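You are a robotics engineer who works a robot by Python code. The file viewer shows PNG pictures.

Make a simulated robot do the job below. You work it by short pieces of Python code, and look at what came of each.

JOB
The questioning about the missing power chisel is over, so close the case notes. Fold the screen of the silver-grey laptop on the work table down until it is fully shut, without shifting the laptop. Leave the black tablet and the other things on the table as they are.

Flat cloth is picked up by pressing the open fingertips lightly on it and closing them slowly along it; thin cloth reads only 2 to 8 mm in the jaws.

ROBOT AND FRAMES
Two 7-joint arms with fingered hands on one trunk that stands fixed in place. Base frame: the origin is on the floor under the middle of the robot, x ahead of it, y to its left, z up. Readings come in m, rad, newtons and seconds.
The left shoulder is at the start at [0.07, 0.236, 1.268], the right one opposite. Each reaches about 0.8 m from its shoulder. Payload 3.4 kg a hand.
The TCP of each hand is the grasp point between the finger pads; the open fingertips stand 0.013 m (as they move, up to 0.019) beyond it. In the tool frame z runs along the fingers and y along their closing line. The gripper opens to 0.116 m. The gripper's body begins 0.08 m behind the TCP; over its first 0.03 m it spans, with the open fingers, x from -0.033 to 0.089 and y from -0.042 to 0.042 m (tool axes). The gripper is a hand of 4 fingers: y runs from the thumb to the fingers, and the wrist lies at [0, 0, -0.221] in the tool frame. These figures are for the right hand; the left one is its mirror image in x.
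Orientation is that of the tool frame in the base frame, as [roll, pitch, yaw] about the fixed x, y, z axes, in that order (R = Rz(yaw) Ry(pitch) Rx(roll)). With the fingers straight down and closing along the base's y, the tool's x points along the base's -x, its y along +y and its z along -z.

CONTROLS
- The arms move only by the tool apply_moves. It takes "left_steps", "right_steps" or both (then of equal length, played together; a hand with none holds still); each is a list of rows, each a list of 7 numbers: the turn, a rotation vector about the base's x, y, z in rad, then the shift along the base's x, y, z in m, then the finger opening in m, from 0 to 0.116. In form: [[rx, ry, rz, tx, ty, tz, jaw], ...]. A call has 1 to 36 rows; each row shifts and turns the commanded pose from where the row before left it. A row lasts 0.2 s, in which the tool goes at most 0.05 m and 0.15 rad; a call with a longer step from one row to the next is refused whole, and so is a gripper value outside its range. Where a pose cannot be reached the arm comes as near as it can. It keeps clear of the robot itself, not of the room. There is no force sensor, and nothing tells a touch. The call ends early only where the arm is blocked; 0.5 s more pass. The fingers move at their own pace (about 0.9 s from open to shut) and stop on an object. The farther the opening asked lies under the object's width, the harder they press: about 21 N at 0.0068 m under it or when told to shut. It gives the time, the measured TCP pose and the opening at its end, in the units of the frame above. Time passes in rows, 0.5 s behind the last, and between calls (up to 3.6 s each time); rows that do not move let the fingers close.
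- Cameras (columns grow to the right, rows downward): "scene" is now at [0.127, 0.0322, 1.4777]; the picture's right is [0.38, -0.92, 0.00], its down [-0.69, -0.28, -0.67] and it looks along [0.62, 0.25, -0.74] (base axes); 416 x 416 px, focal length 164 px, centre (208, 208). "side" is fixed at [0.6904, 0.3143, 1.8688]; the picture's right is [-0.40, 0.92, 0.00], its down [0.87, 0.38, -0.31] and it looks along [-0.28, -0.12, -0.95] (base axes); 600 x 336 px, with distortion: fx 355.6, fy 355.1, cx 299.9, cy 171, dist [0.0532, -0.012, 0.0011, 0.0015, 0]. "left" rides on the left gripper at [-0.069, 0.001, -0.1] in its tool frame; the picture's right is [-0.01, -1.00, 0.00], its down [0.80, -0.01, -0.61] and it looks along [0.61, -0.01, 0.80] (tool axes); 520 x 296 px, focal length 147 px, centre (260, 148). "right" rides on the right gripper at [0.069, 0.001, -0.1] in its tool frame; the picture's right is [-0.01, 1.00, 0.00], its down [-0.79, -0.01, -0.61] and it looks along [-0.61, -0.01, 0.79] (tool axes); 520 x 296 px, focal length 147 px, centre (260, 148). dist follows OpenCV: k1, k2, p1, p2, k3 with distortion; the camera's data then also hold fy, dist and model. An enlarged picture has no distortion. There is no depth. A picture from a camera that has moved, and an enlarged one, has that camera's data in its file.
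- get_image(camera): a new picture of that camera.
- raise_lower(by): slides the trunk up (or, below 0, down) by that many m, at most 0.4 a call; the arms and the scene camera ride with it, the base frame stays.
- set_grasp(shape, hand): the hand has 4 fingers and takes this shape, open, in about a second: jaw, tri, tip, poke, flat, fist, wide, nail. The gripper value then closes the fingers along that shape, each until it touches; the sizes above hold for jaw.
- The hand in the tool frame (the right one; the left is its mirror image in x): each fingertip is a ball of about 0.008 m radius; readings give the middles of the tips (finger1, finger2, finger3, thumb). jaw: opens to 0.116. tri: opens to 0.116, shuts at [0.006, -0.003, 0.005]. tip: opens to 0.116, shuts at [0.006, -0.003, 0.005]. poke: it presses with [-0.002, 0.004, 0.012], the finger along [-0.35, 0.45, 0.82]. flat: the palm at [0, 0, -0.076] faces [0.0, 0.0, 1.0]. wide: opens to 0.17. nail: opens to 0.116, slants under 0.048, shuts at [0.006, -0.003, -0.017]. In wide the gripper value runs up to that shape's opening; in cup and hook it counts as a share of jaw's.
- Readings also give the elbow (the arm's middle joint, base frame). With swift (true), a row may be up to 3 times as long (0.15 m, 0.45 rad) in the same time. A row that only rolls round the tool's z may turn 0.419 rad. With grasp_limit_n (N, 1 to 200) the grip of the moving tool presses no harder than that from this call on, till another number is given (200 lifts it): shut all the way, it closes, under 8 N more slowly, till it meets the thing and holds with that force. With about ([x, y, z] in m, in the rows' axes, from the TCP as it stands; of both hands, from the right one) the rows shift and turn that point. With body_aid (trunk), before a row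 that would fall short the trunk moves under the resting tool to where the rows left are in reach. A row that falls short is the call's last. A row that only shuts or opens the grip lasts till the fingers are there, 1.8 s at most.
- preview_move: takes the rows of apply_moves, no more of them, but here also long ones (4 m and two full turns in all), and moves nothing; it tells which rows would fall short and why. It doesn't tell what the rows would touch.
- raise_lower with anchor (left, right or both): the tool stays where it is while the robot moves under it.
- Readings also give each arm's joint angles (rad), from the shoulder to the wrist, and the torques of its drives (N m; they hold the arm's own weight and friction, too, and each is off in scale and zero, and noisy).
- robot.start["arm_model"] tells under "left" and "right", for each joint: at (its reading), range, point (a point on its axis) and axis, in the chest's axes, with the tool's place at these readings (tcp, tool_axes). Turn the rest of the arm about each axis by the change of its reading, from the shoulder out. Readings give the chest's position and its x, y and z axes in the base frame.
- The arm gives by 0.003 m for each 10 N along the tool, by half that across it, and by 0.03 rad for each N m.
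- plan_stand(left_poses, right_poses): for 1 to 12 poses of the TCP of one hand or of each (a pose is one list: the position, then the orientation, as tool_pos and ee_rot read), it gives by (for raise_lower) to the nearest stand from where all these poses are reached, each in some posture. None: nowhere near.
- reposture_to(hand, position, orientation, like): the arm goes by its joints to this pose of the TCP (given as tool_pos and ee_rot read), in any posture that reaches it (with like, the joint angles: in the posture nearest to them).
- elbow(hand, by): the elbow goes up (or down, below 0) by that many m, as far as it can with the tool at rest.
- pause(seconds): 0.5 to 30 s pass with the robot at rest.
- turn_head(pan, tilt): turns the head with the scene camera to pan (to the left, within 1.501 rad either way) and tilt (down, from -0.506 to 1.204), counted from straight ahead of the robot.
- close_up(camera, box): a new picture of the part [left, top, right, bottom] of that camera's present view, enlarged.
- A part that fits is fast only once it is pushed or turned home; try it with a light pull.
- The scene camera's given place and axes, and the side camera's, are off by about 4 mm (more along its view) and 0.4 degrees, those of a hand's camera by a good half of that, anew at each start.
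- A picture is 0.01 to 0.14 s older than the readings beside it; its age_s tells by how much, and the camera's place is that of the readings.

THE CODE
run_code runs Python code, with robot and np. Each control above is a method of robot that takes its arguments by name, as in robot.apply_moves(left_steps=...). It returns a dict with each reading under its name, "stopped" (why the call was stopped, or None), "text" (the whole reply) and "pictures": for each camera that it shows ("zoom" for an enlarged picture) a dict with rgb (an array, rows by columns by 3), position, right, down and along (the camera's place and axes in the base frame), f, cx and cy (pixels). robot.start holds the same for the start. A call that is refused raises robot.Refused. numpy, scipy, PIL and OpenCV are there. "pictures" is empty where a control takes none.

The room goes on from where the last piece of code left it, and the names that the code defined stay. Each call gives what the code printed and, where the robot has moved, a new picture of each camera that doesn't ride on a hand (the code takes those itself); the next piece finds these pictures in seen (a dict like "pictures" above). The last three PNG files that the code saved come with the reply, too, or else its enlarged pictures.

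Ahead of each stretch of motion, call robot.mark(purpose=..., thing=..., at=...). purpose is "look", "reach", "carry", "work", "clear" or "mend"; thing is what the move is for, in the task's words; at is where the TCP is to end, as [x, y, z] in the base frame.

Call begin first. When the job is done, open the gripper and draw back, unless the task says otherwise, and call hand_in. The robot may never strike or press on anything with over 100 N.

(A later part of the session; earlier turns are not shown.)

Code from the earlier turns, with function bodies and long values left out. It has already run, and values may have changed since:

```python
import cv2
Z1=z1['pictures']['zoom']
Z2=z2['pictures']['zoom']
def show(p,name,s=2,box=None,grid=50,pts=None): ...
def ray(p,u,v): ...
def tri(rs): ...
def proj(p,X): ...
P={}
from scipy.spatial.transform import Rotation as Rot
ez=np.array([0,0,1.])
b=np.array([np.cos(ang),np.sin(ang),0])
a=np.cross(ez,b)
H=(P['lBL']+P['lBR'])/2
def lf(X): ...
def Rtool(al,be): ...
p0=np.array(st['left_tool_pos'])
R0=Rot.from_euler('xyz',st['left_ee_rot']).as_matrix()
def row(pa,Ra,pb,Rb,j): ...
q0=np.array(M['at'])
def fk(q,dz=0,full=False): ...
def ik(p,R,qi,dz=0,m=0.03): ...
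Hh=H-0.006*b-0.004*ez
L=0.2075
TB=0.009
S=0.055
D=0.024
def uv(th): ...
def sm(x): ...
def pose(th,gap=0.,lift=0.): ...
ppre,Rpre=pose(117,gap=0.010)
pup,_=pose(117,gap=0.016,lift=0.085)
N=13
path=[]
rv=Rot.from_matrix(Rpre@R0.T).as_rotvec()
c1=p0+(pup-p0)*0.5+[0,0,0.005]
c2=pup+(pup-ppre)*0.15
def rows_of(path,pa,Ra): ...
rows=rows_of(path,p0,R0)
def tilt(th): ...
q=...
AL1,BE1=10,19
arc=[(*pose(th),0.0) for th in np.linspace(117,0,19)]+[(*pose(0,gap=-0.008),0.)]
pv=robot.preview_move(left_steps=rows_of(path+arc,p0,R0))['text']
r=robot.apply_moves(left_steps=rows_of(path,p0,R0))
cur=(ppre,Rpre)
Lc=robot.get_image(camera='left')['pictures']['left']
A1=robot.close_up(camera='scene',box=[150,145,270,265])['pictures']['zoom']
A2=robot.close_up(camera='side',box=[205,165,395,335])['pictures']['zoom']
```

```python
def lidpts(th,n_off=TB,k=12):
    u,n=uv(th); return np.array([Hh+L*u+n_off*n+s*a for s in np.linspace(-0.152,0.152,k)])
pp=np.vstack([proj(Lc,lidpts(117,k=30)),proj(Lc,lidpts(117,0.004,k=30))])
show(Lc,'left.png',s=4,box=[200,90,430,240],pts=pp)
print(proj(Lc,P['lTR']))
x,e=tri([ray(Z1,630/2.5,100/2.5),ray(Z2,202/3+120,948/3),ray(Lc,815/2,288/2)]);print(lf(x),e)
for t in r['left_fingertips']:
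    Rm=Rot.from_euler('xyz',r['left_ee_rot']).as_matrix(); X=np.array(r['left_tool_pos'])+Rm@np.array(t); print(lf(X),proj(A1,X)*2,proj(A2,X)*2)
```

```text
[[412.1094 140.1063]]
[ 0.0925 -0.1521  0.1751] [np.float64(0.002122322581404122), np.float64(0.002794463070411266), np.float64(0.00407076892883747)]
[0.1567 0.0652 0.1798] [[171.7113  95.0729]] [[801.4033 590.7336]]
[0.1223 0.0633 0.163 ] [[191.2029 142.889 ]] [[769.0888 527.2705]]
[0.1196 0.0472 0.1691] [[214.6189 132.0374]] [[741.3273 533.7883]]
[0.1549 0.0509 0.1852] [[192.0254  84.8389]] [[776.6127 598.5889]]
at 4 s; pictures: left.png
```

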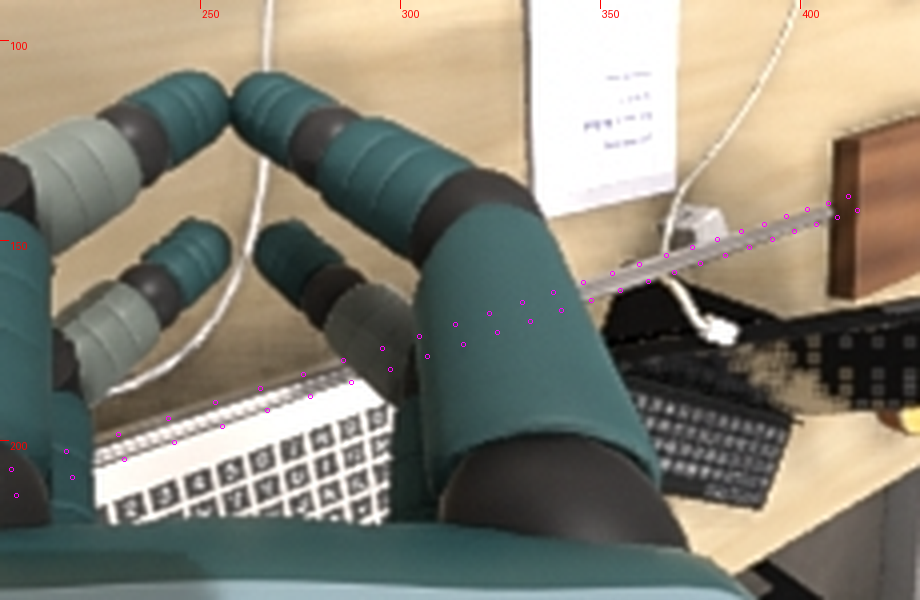

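```python
def go(path):
    global cur
    rr=robot.apply_moves(left_steps=rows_of(path,*cur))
    cur=(path[-1][0],path[-1][1])
    print('stopped',rr['stopped'],'pos',rr['left_tool_pos'],'err',np.array(rr['left_tool_pos'])-cur[0],'rot err',Rot.from_matrix(Rot.from_euler('xyz',rr['left_ee_rot']).as_matrix()@cur[1].T).as_rotvec())
    print(rr['left_joint angles'],rr['left_joint torques'],rr['left_fingertips'],rr['chest position'])
    return rr
def shift(Pa,Pb,box):
    g=lambda p:cv2.cvtColor(p['rgb'].astype(np.uint8),cv2.COLOR_RGB2GRAY)[box[1]:box[3],box[0]:box[2]].astype(np.float32)
    A,B=g(Pa),g(Pb); return cv2.phaseCorrelate(A,B,cv2.createHanningWindow(A.shape[::-1],cv2.CV_32F))
def look(th):
    global A1,A2,Lc
    Lc=robot.get_image(camera='left')['pictures']['left']; show(Lc,'left.png',s=2)
    A1=robot.close_up(camera='scene',box=[150,145,270,265])['pictures']['zoom']; show(A1,'a.png',s=2,pts=proj(A1,np.vstack([lidpts(th),P['bFL'],P['bFR']])))
    A2=robot.close_up(camera='side',box=[205,165,395,335])['pictures']['zoom']; show(A2,'b.png',s=2,pts=proj(A2,np.vstack([lidpts(th),P['bFL'],P['bFR']])))
robot.mark(purpose='work',thing='screen of the silver-grey laptop',at=[float(x) for x in pose(0)[0]])
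r=go([(*pose(117,gap=0.004),0.),(*pose(116.3),0.),(*pose(114.5),0.),(*pose(112.3),0.),(*pose(110),0.)])
look(110)
print(shift(Z2,A2,[165,120,260,200]),shift(Z2,A2,[270,70,350,150]))
```

```text
stopped None pos [0.6684, 0.3945, 1.0687] err [-0.0015 -0.0003  0.001 ] rot err [ 0.0038  0.0027 -0.0039]
[-0.932, 2.463, 0.382, 1.293, -1.0, 0.52, -0.635] [11.31, 3.91, 3.91, -1.51, 0.28, 0.25, -0.02] [[-0.0191, 0.0066, 0.0053], [0.0192, 0.0043, 0.0038], [0.0191, -0.0055, 0.0042], [-0.0191, -0.0023, 0.0051]] [0.0045, 0.0012, 1.2666]
((-0.05919469782031683, -0.032525786164612214), 0.9700928239772717) ((-0.056272192882723004, 0.00508829603978711), 0.9898755694925785)
at 6 s; pictures: scene, side, left.png, a.png, b.png
```

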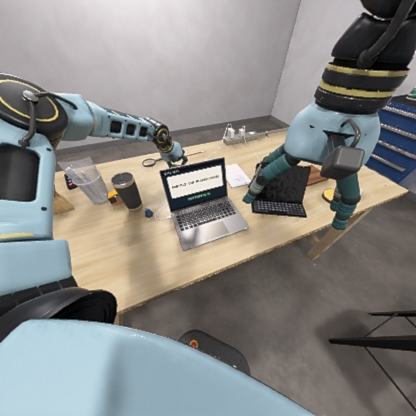

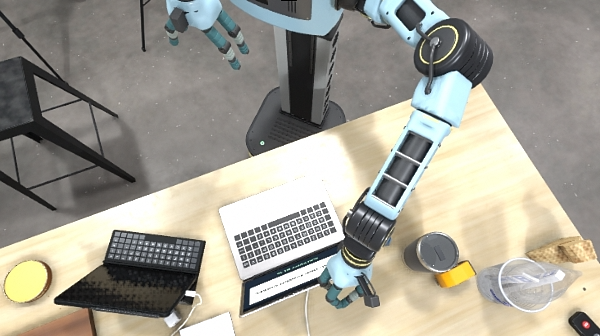

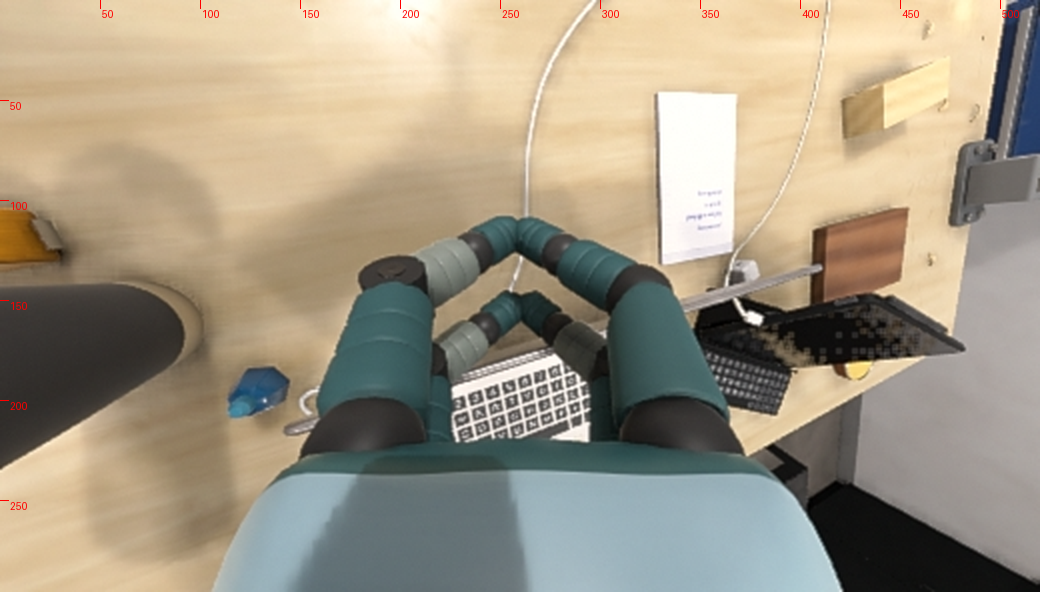

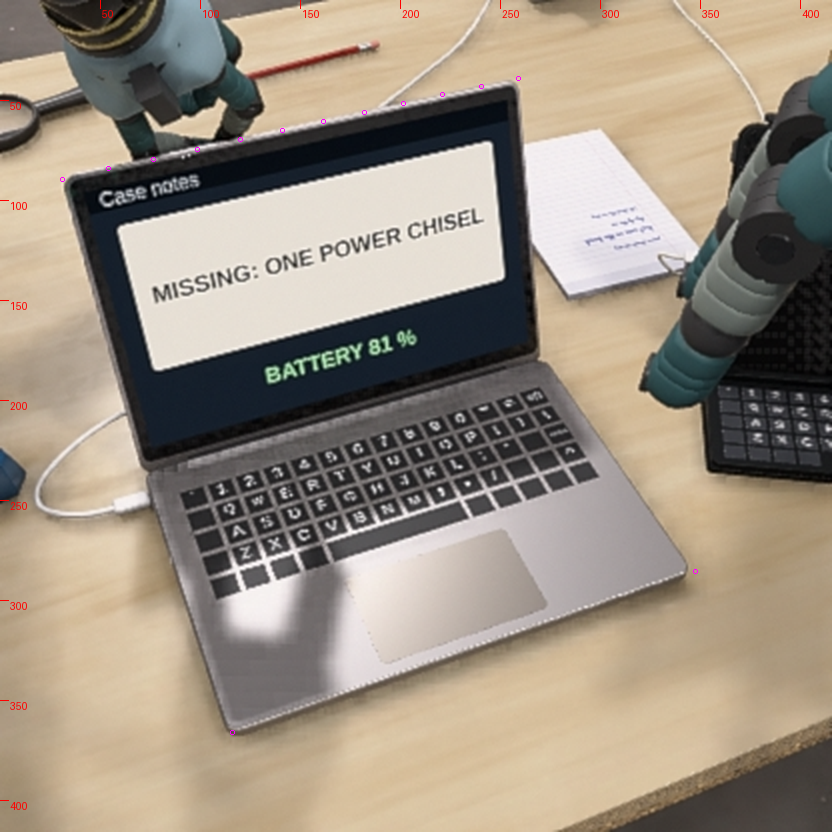

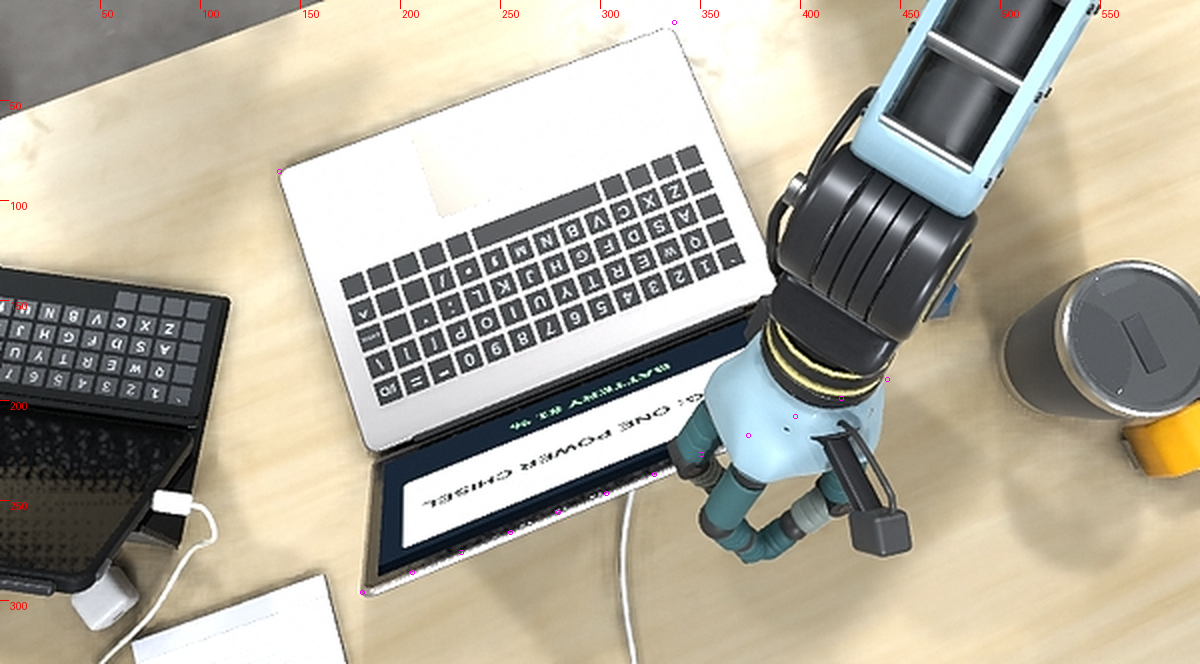

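```python
ths=[107.5,103.5,98.5,93,87,81,75,69,63,57,51,45,39,33,27.5,22,17,13,10,8]
path=[(*pose(t),0.) for t in ths]
pv=robot.preview_move(left_steps=rows_of(path+[(*pose(0,gap=-0.006),0.)],*cur))['text'];print(pv)
assert pv.startswith('every row')
r=go(path)
look(8)
```

```text
every row is in reach
left fingertips at the last pose, as now bent (base frame): [[0.488, 0.223, 0.899], [0.462, 0.195, 0.894], [0.468, 0.188, 0.897], [0.494, 0.216, 0.903]]
stopped None pos [0.4785, 0.2068, 0.9337] err [-0.0026 -0.0025  0.002 ] rot err [ 0.0046  0.0038 -0.0012]
[-1.038, 2.433, 0.494, 2.032, -1.941, 0.552, 0.611] [10.38, 2.18, 4.13, -0.85, -0.26, -0.11, -0.04] [[-0.0191, 0.0066, 0.0053], [0.0192, 0.0043, 0.0038], [0.0191, -0.0055, 0.0042], [-0.0191, -0.0023, 0.0051]] [0.0037, 0.0012, 1.2667]
at 11 s; pictures: scene, side, left.png, a.png, b.png
```

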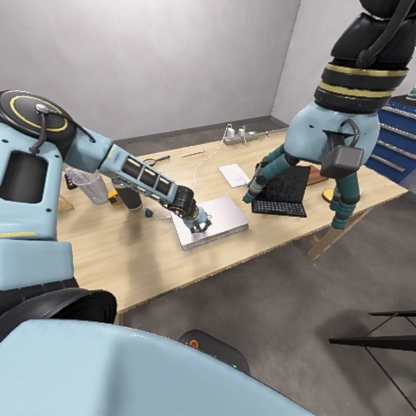

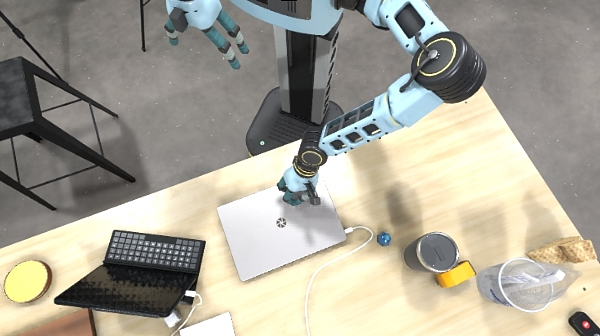

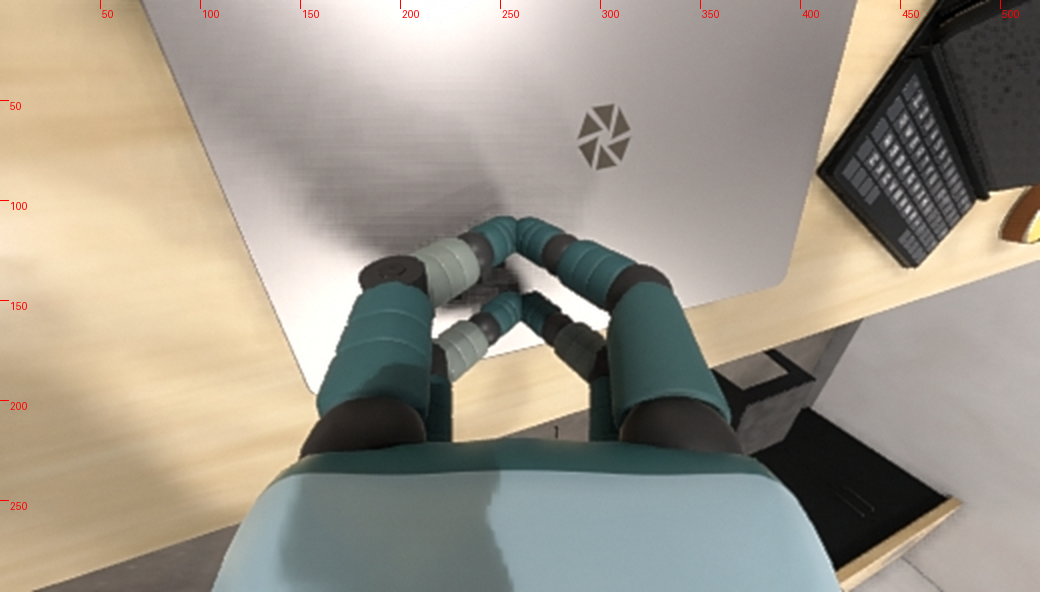

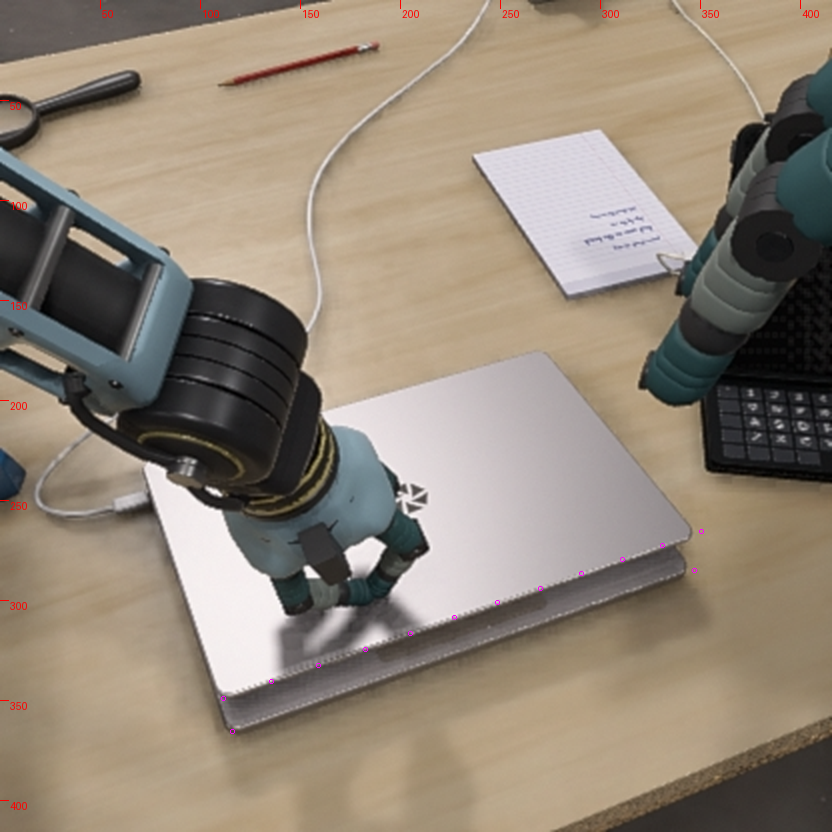

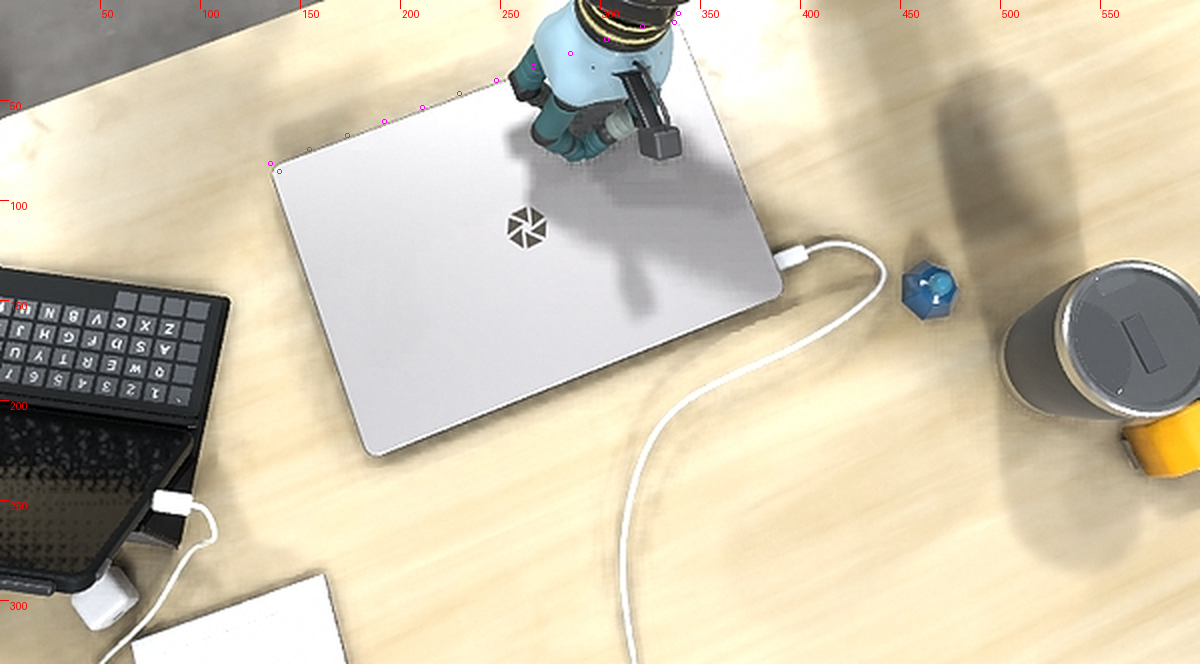

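```python
r=go([(*pose(5.5),0.),(*pose(3.2),0.),(*pose(1.4),0.),(*pose(0),0.),(*pose(0,gap=-0.003),0.)])
look(0)
F=robot.close_up(camera='scene',box=[178,205,254,257])['pictures']['zoom']; show(F,'left.png',s=2.5,grid=0)
```

```text
stopped None pos [0.4763, 0.2062, 0.9108] err [-0.0024 -0.0008  0.006 ] rot err [-0.0017  0.006  -0.0007]
[-1.124, 2.443, 0.506, 1.993, -2.028, 0.531, 0.67] [6.1, 3.26, 2.13, 1.26, 0.26, -0.59, -0.04] [[-0.0191, 0.0066, 0.0053], [0.0196, 0.0019, 0.0023], [0.0188, -0.0057, 0.0042], [-0.0191, -0.0023, 0.0051]] [0.0013, 0.0017, 1.267]
at 12 s; pictures: scene, side, a.png, b.png, left.png
```

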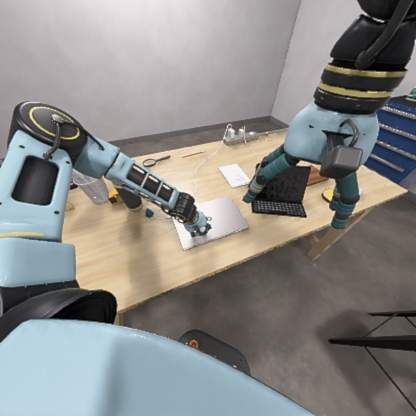

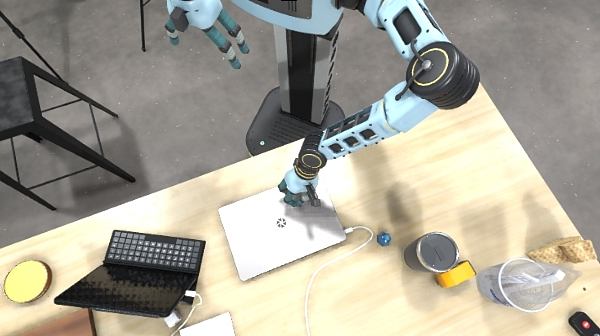

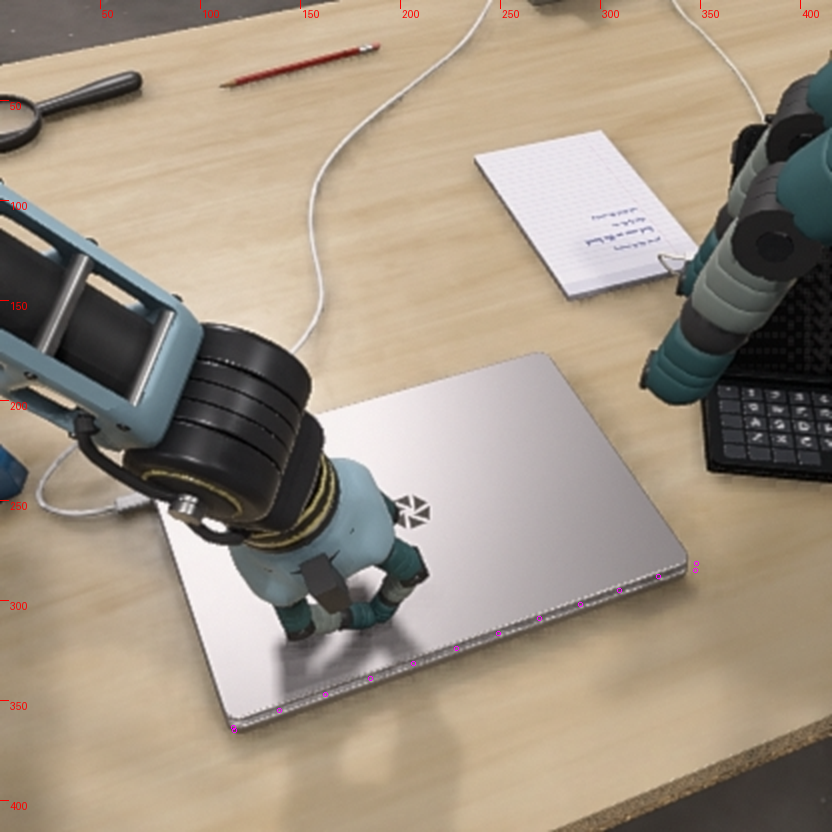

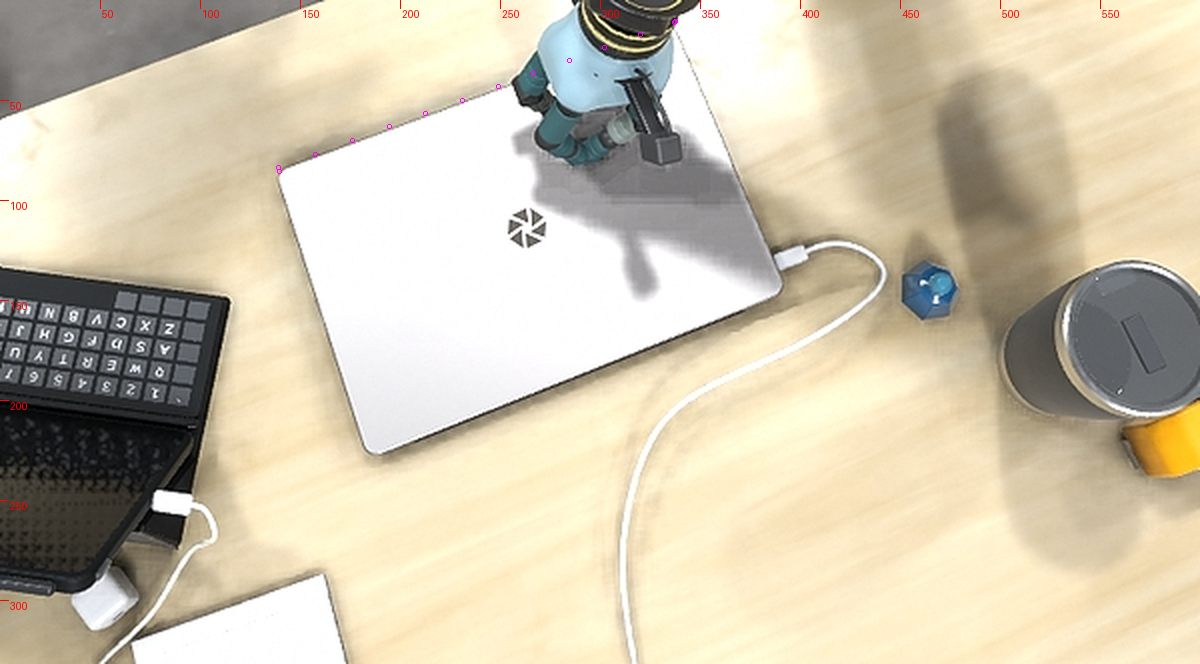

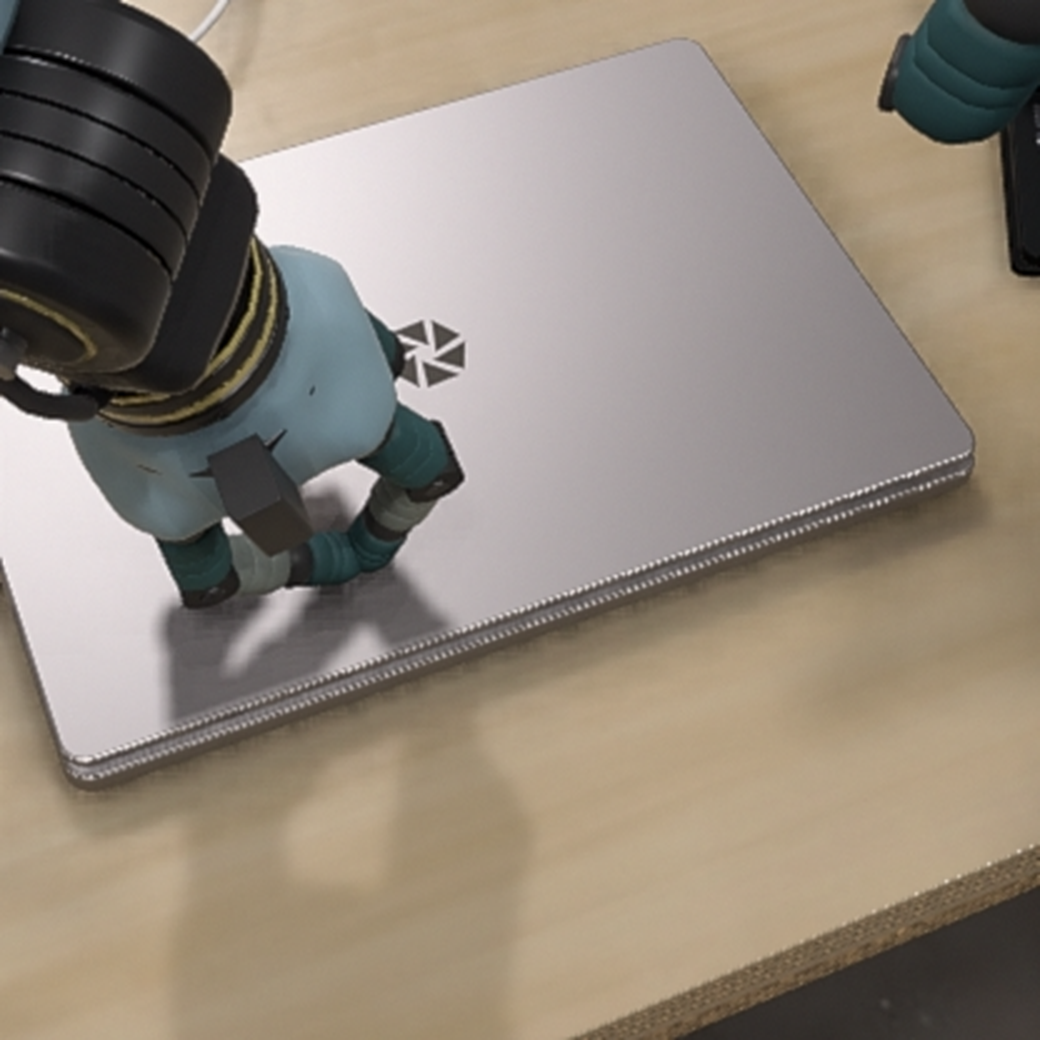

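```python
G1=robot.close_up(camera='scene',box=[228,212,256,240])['pictures']['zoom']; show(G1,'a.png',s=2,grid=0)
G2=robot.close_up(camera='scene',box=[172,230,200,258])['pictures']['zoom']; show(G2,'b.png',s=2,grid=0)
print(G1['f'],G1['rgb'].shape,F['f'])
Rc=robot.get_image(camera='right')['pictures']['right']
c=proj(Rc,H-0.21*b)[0];print(c)
G3=robot.close_up(camera='right',box=[262,62,372,142])['pictures']['zoom']; show(G3,'left.png',s=2.5,grid=0)
```

```text
2433.6 (416, 416, 3) 896.6
[302.9281 107.5347]
at 12 s; pictures: a.png, b.png, left.png
```

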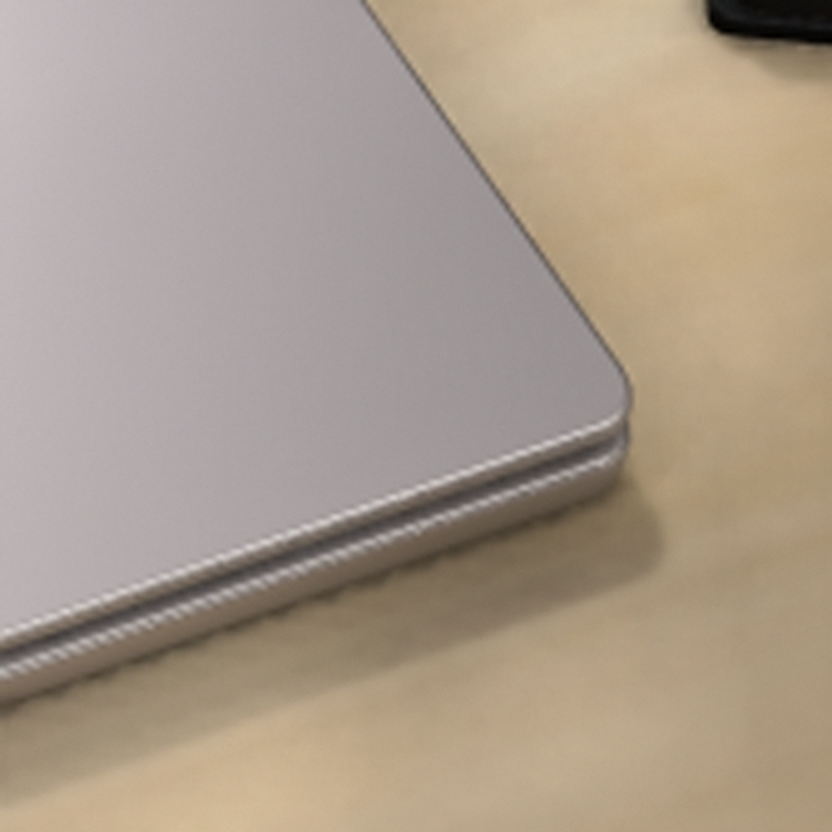

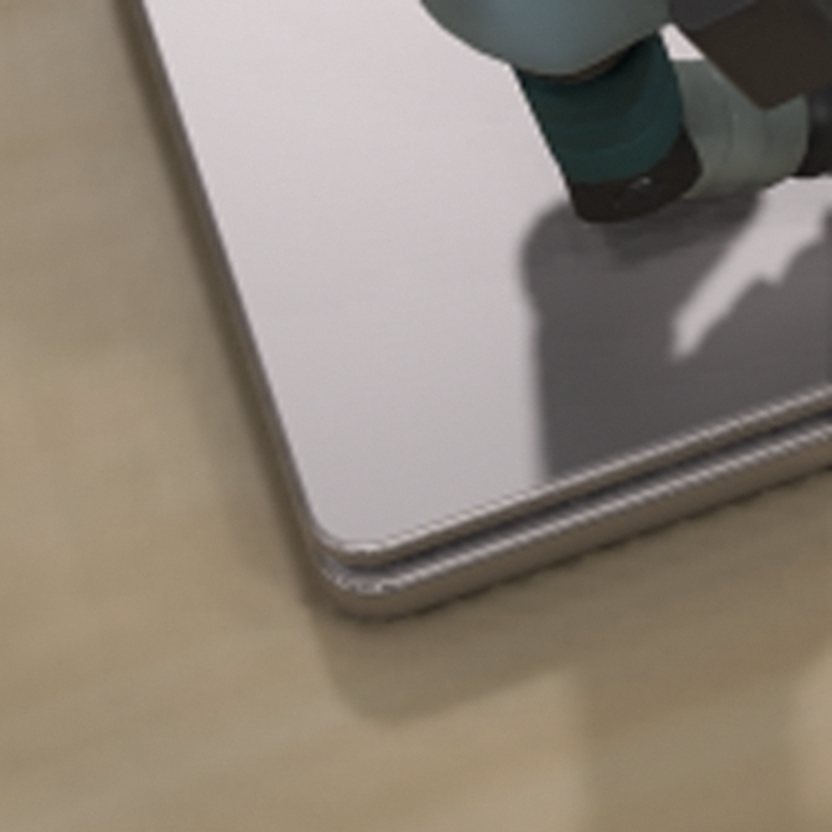

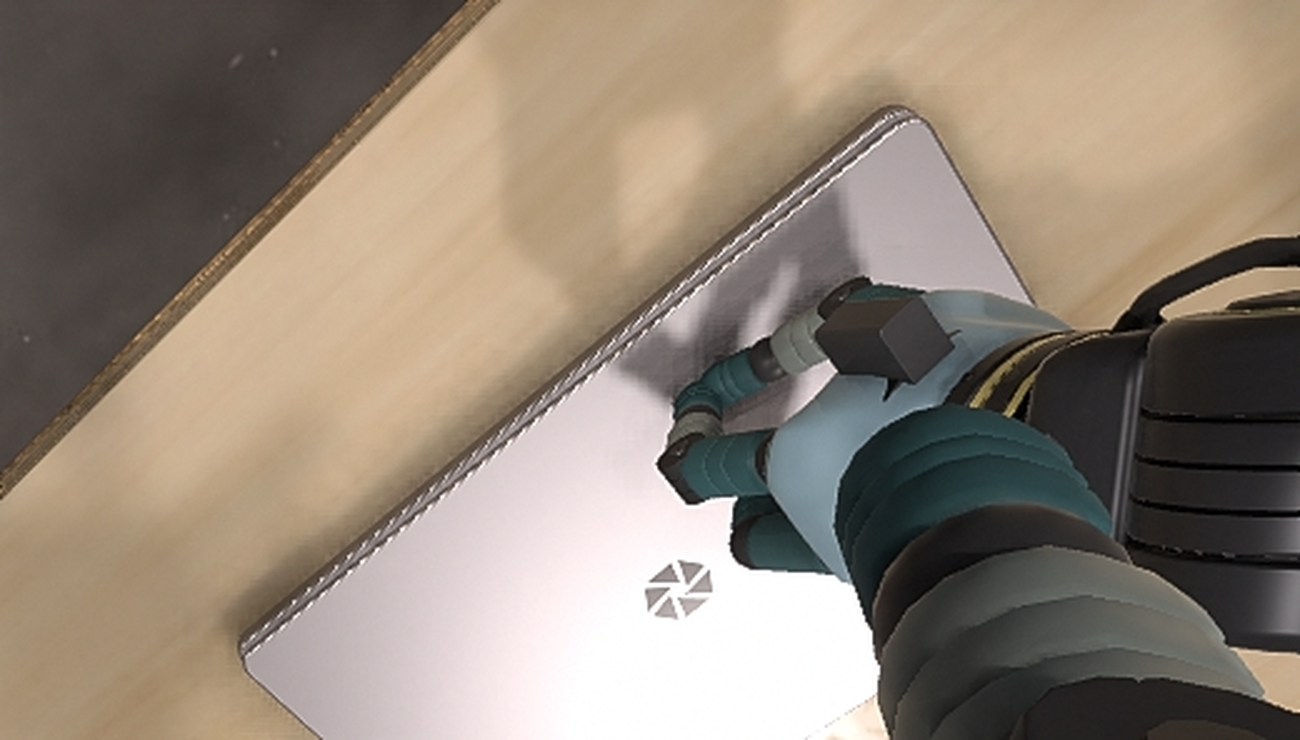

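```python
from scipy.ndimage import map_coordinates
def strip(p,bb,zz,s0,s1,half=0.012,n=121):
    # mean colour profile across an edge parallel to the hinge; offset is along b at height zz
    offs=np.linspace(-half,half,n); ss=np.linspace(s0,s1,80); out=[]
    for o in offs:
        uvp=proj(p,np.array([H+(bb+o)*b+zz*ez+s*a for s in ss]))-0.5
        out.append([map_coordinates(p['rgb'][...,c].astype(float),[uvp[:,1],uvp[:,0]],order=1).mean() for c in range(3)])
    return offs+bb,np.array(out)
import matplotlib; matplotlib.use('Agg'); import matplotlib.pyplot as plt
```

```text
Traceback (most recent call last):
  File "code14", line 10, in <module>
    import matplotlib; matplotlib.use('Agg'); import matplotlib.pyplot as plt
    ^^^^^^^^^^^^^^^^^
ModuleNotFoundError: No module named 'matplotlib'
at 12 s; pictures: none, as the robot has not moved
```

```python
def pr(name,p,bb,s0=-0.13,s1=-0.06):
    o,c=strip(p,bb,0,s0,s1,half=0.014,n=29)
    cam=lf(p['position'])
    print(name,'cam',cam); print('  b  ',' '.join('%4.0f'%(x*1000) for x in o)); print('  G  ',' '.join('%4.0f'%x for x in c[:,1])); print('  R-B',' '.join('%4.0f'%x for x in c[:,0]-c[:,2]))
pr('scene open front',Z1,-0.213);pr('scene shut front',A1,-0.213);pr('F shut front',F,-0.213)
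pr('side open front',Z2,-0.213);pr('side shut front',A2,-0.213)
pr('scene shut back',A1,0.002);pr('F shut back',F,0.002);pr('side shut back',A2,0.0)
Rm=Rot.from_euler('xyz',r['left_ee_rot']).as_matrix()
for t in r['left_fingertips']: print(lf(np.array(r['left_tool_pos'])+Rm@np.array(t)))
```

```text
scene open front cam [-0.5339  0.1782  0.5934]
  b   -227 -226 -225 -224 -223 -222 -221 -220 -219 -218 -217 -216 -215 -214 -213 -212 -211 -210 -209 -208 -207 -206 -205 -204 -203 -202 -201 -200 -199
  G    124  118  112  106  102   99   96   92   87   80   74   75   93  131  162  155  148  146  147  147  147  148  148  148  148  148  148  149  149
  R-B   39   38   37   36   35   34   33   31   29   26   23   21   17   14   11    9    7    6    6    6    6    6    6    6    6    6    6    6    6
scene shut front cam [-0.5354  0.1795  0.5923]
  b   -227 -226 -225 -224 -223 -222 -221 -220 -219 -218 -217 -216 -215 -214 -213 -212 -211 -210 -209 -208 -207 -206 -205 -204 -203 -202 -201 -200 -199
  G    113  110  107  104  101  100   98   95   90   80   73   75   91  118  128  106   89   90  115  157  168  155  149  149  149  149  150  150  150
  R-B   37   36   36   36   35   35   34   32   30   27   24   21   18   14   11   10    9   10   10   10    9    8    7    6    6    6    6    6    6
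F shut front cam [-0.5354  0.1795  0.5923]
  b   -227 -226 -225 -224 -223 -222 -221 -220 -219 -218 -217 -216 -215 -214 -213 -212 -211 -210 -209 -208 -207 -206 -205 -204 -203 -202 -201 -200 -199
  G    102  100   99   96   91   86   83   79   73   67   67   68   80  119  124   89   80   73   91  153  158  136  136  136  136  136  137  137  137
  R-B   33   33   33   33   32   31   29   28   25   22   20   20   18   14   10    7    7   10   11   10    8    6    6    6    6    6    6    6    6
side open front cam [ 0.0658 -0.015   0.9845]
  b   -227 -226 -225 -224 -223 -222 -221 -220 -219 -218 -217 -216 -215 -214 -213 -212 -211 -210 -209 -208 -207 -206 -205 -204 -203 -202 -201 -200 -199
  G    211  212  212  211  211  209  204  198  191  183  177  173  171  152  147  205  250  255  255  255  255  255  255  255  255  255  255  255  255
  R-B   48   47   45   44   43   42   41   40   39   38   38   36   33   27   19    9    1    0    0   -0   -0   -0    0    0    0    0    0    0    0
side shut front cam [ 0.0658 -0.015   0.9845]
  b   -227 -226 -225 -224 -223 -222 -221 -220 -219 -218 -217 -216 -215 -214 -213 -212 -211 -210 -209 -208 -207 -206 -205 -204 -203 -202 -201 -200 -199
  G    209  207  205  201  197  192  187  182  177  173  170  169  165  149  159  220  253  255  255  255  255  255  255  255  255  255  255  255  255
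  R-B   47   45   43   42   40   39   38   37   36   36   35   34   32   26   18    7    1    0    0    0   -0   -0   -0   -0   -0   -0   -0   -0   -0
scene shut back cam [-0.5354  0.1795  0.5923]
  b    -12  -11  -10   -9   -8   -7   -6   -5   -4   -3   -2   -1    0    1    2    3    4    5    6    7    8    9   10   11   12   13   14   15   16
  G    199  199  200  200  200  200  200  200  201  201  202  202  200  193  182  176  177  178  179  180  180  180  180  181  180  180  180  181  181
  R-B    7    6    6    6    6    6    6    6    6    7    8    9   12   17   23   30   36   41   45   47   48   49   50   50   51   51   52   52   52
F shut back cam [-0.5354  0.1795  0.5923]
  b    -12  -11  -10   -9   -8   -7   -6   -5   -4   -3   -2   -1    0    1    2    3    4    5    6    7    8    9   10   11   12   13   14   15   16
  G    183  183  183  184  184  184  184  184  185  185  185  186  187  181  163  157  161  163  164  164  164  165  166  167  166  166  166  166  166
  R-B    6    6    6    6    6    6    6    6    6    6    6    6    8   12   20   30   37   42   43   44   44   45   46   46   47   47   48   48   48
side shut back cam [ 0.0658 -0.015   0.9845]
  b    -14  -13  -12  -11  -10   -9   -8   -7   -6   -5   -4   -3   -2   -1    0    1    2    3    4    5    6    7    8    9   10   11   12   13   14
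  G    238  237  237  237  236  236  236  236  233  241  238  143   68  106  133  134  139  144  155  169  185  199  207  213  220  224  226  228  231
  R-B   -2   -2   -2   -2   -2   -2   -2   -2   -1   -0    1    8   15   23   29   33   35   37   39   41   44   46   47   47   47   47   48   48   49
[-0.1427  0.0623  0.0227]
[-0.1816  0.0589  0.0204]
[-0.1809  0.0511  0.0212]
[-0.1432  0.0539  0.0257]
at 12 s; pictures: none, as the robot has not moved
```

```python
pc,Rc_=cur
offs=[([0,0,0.008],0.),([0,0,0.024],0.),([-0.003,0.004,0.050],0.03),([-0.009,0.014,0.082],0.06),([-0.018,0.030,0.114],0.09),([-0.028,0.049,0.142],0.116),([-0.037,0.066,0.163],0.116),([-0.043,0.077,0.176],0.116),([-0.045,0.081,0.180],0.116)]
path=[(pc+np.array(o),Rc_,j) for o,j in offs]
pv=robot.preview_move(left_steps=rows_of(path,*cur))['text'];print(pv)
assert pv.startswith('every row')
robot.mark(purpose='clear',thing='silver-grey laptop',at=[float(x) for x in path[-1][0]])
r=go(path); print(r['left_finger_gap'])
look(0)
F2=robot.close_up(camera='scene',box=[178,205,254,257])['pictures']['zoom']
pr('F pressed front',F,-0.213);pr('F released front',F2,-0.213);pr('side released front',A2,-0.213);pr('side released back',A2,0.0)
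show(A1,'a.png',s=2,grid=0); show(A2,'b.png',s=2,grid=0)
```

```text
every row is in reach
left fingertips at the last pose, as now bent (base frame): [[0.443, 0.304, 1.082], [0.417, 0.275, 1.079], [0.424, 0.269, 1.08], [0.449, 0.297, 1.086]]
stopped None pos [0.4305, 0.2876, 1.0835] err [-0.0032 -0.0004 -0.0013] rot err [ 0.0018  0.0025 -0.0017]
[-0.18, 1.937, 0.157, 2.285, -1.494, 0.977, -0.009] [6.81, 7.03, 5.16, -1.53, -0.13, -0.15, 0.01] [[-0.0192, 0.066, 0.0038], [0.0188, 0.0661, 0.0041], [0.0192, -0.0661, 0.0046], [-0.0194, -0.0654, 0.0044]] [0.0026, 0.0016, 1.267]
0.1151
F pressed front cam [-0.5354  0.1795  0.5923]
  b   -227 -226 -225 -224 -223 -222 -221 -220 -219 -218 -217 -216 -215 -214 -213 -212 -211 -210 -209 -208 -207 -206 -205 -204 -203 -202 -201 -200 -199
  G    102  100   99   96   91   86   83   79   73   67   67   68   80  119  124   89   80   73   91  153  158  136  136  136  136  136  137  137  137
  R-B   33   33   33   33   32   31   29   28   25   22   20   20   18   14   10    7    7   10   11   10    8    6    6    6    6    6    6    6    6
F released front cam [-0.5343  0.1782  0.592 ]
  b   -227 -226 -225 -224 -223 -222 -221 -220 -219 -218 -217 -216 -215 -214 -213 -212 -211 -210 -209 -208 -207 -206 -205 -204 -203 -202 -201 -200 -199
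  G     83   82   80   79   75   71   68   65   61   56   56   56   66  101  110   79   70   62   77  137  143  120  120  120  120  120  120  121  121
  R-B   27   27   27   27   26   25   24   23   22   19   17   16   15   12    9    7    6    8   10    9    7    6    6    5    5    5    5    5    5
side released front cam [ 0.0658 -0.015   0.9845]
  b   -227 -226 -225 -224 -223 -222 -221 -220 -219 -218 -217 -216 -215 -214 -213 -212 -211 -210 -209 -208 -207 -206 -205 -204 -203 -202 -201 -200 -199
  G    193  191  189  185  181  175  169  165  160  156  153  152  147  132  146  214  252  255  255  255  255  255  255  255  255  255  255  255  255
  R-B   44   43   41   39   37   36   35   34   33   33   32   31   29   23   16    7    1    0    0    0    0    0    0    0    0    0   -0    0    0
side released back cam [ 0.0658 -0.015   0.9845]
  b    -14  -13  -12  -11  -10   -9   -8   -7   -6   -5   -4   -3   -2   -1    0    1    2    3    4    5    6    7    8    9   10   11   12   13   14
  G    228  227  227  227  226  226  226  226  222  235  235  139   65  101  127  128  132  137  147  162  178  191  198  204  210  214  216  219  221
  R-B   -1   -1   -2   -2   -2   -1   -1   -2   -1   -1    1    7   14   22   28   31   33   35   37   40   42   44   45   46   45   45   46   46   47
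at 15 s; pictures: scene, side, left.png, a.png, b.png
```

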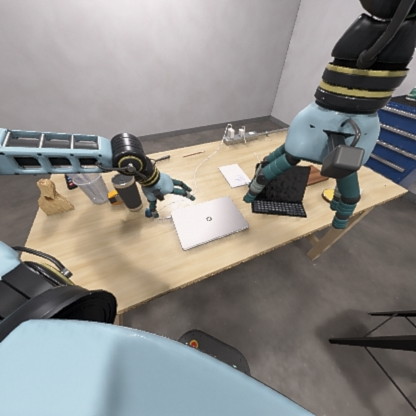

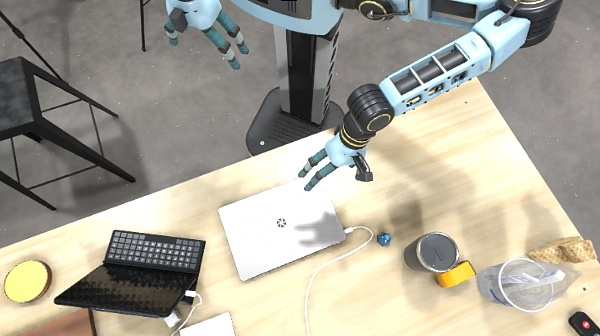

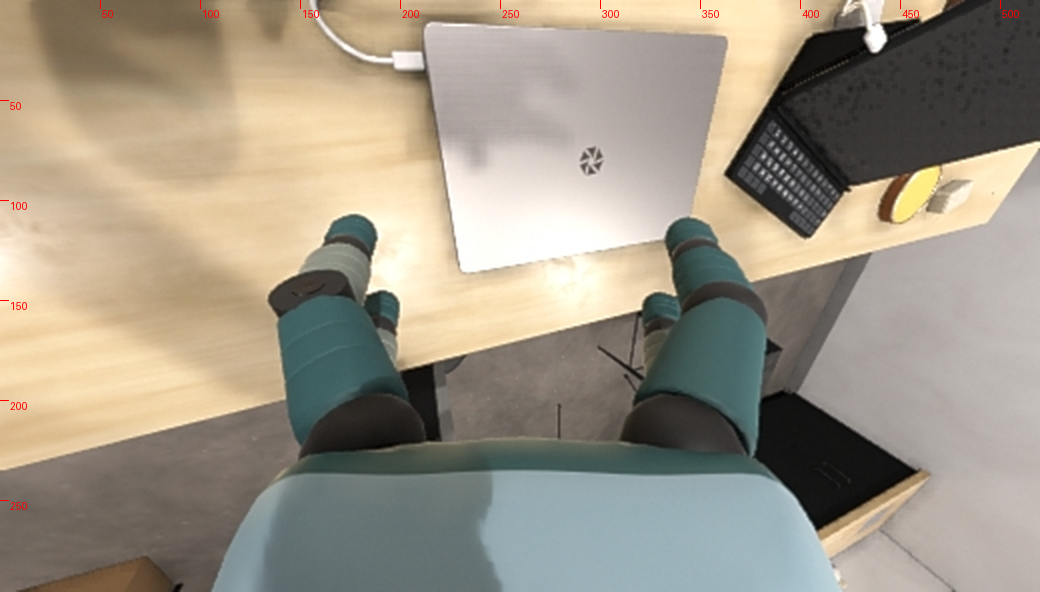

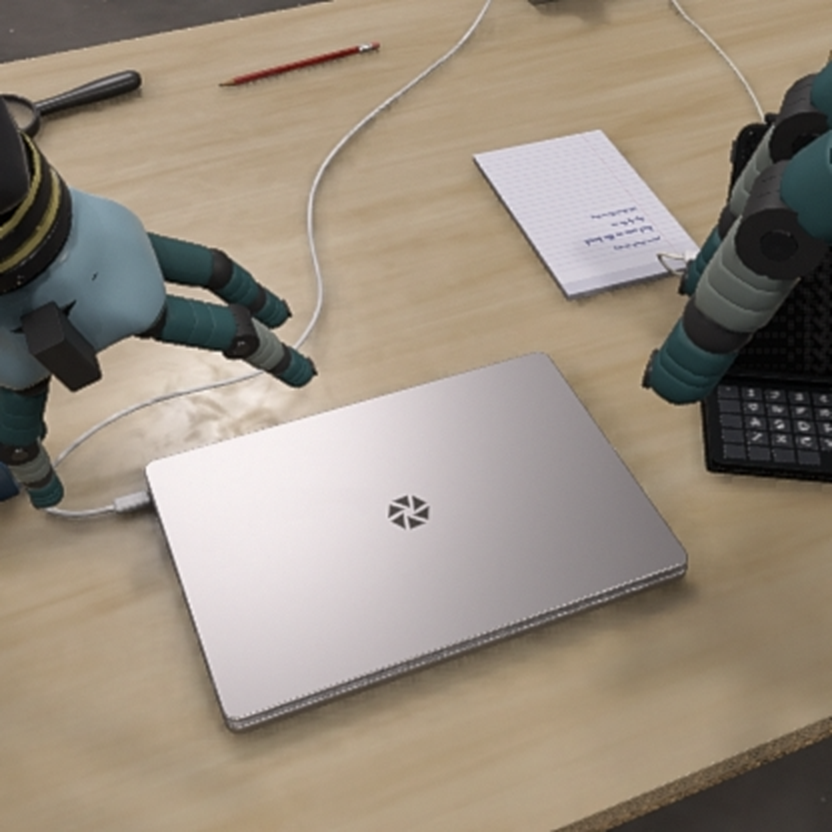

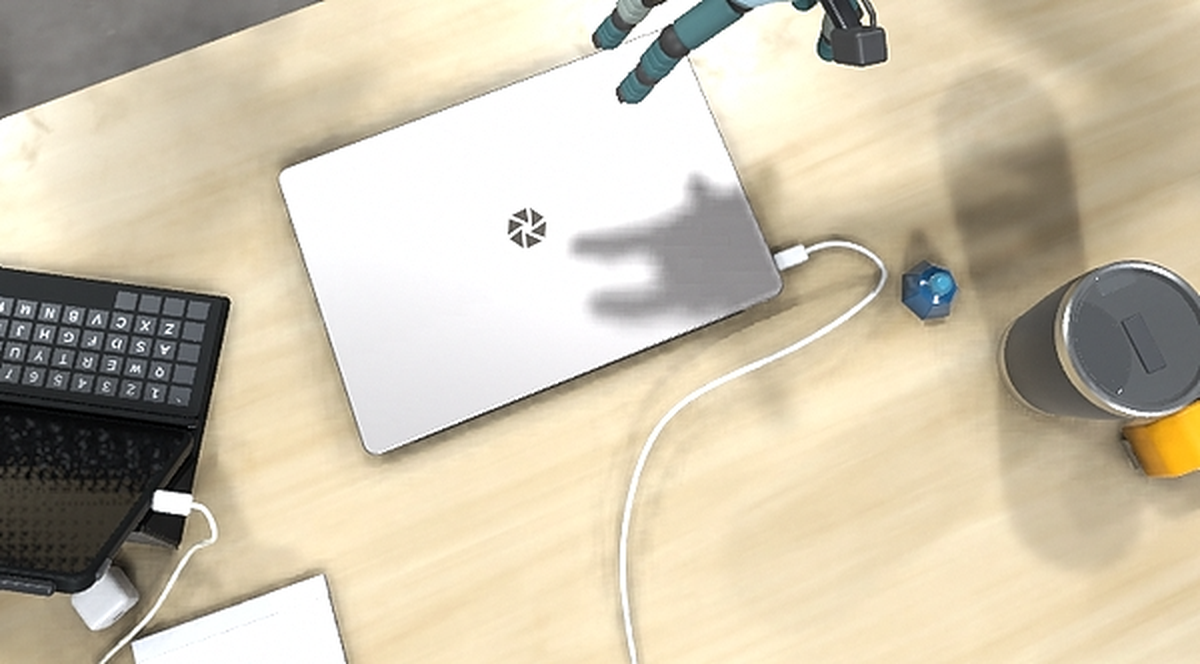

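Request:
hand_in()

```text
Handed in.
```

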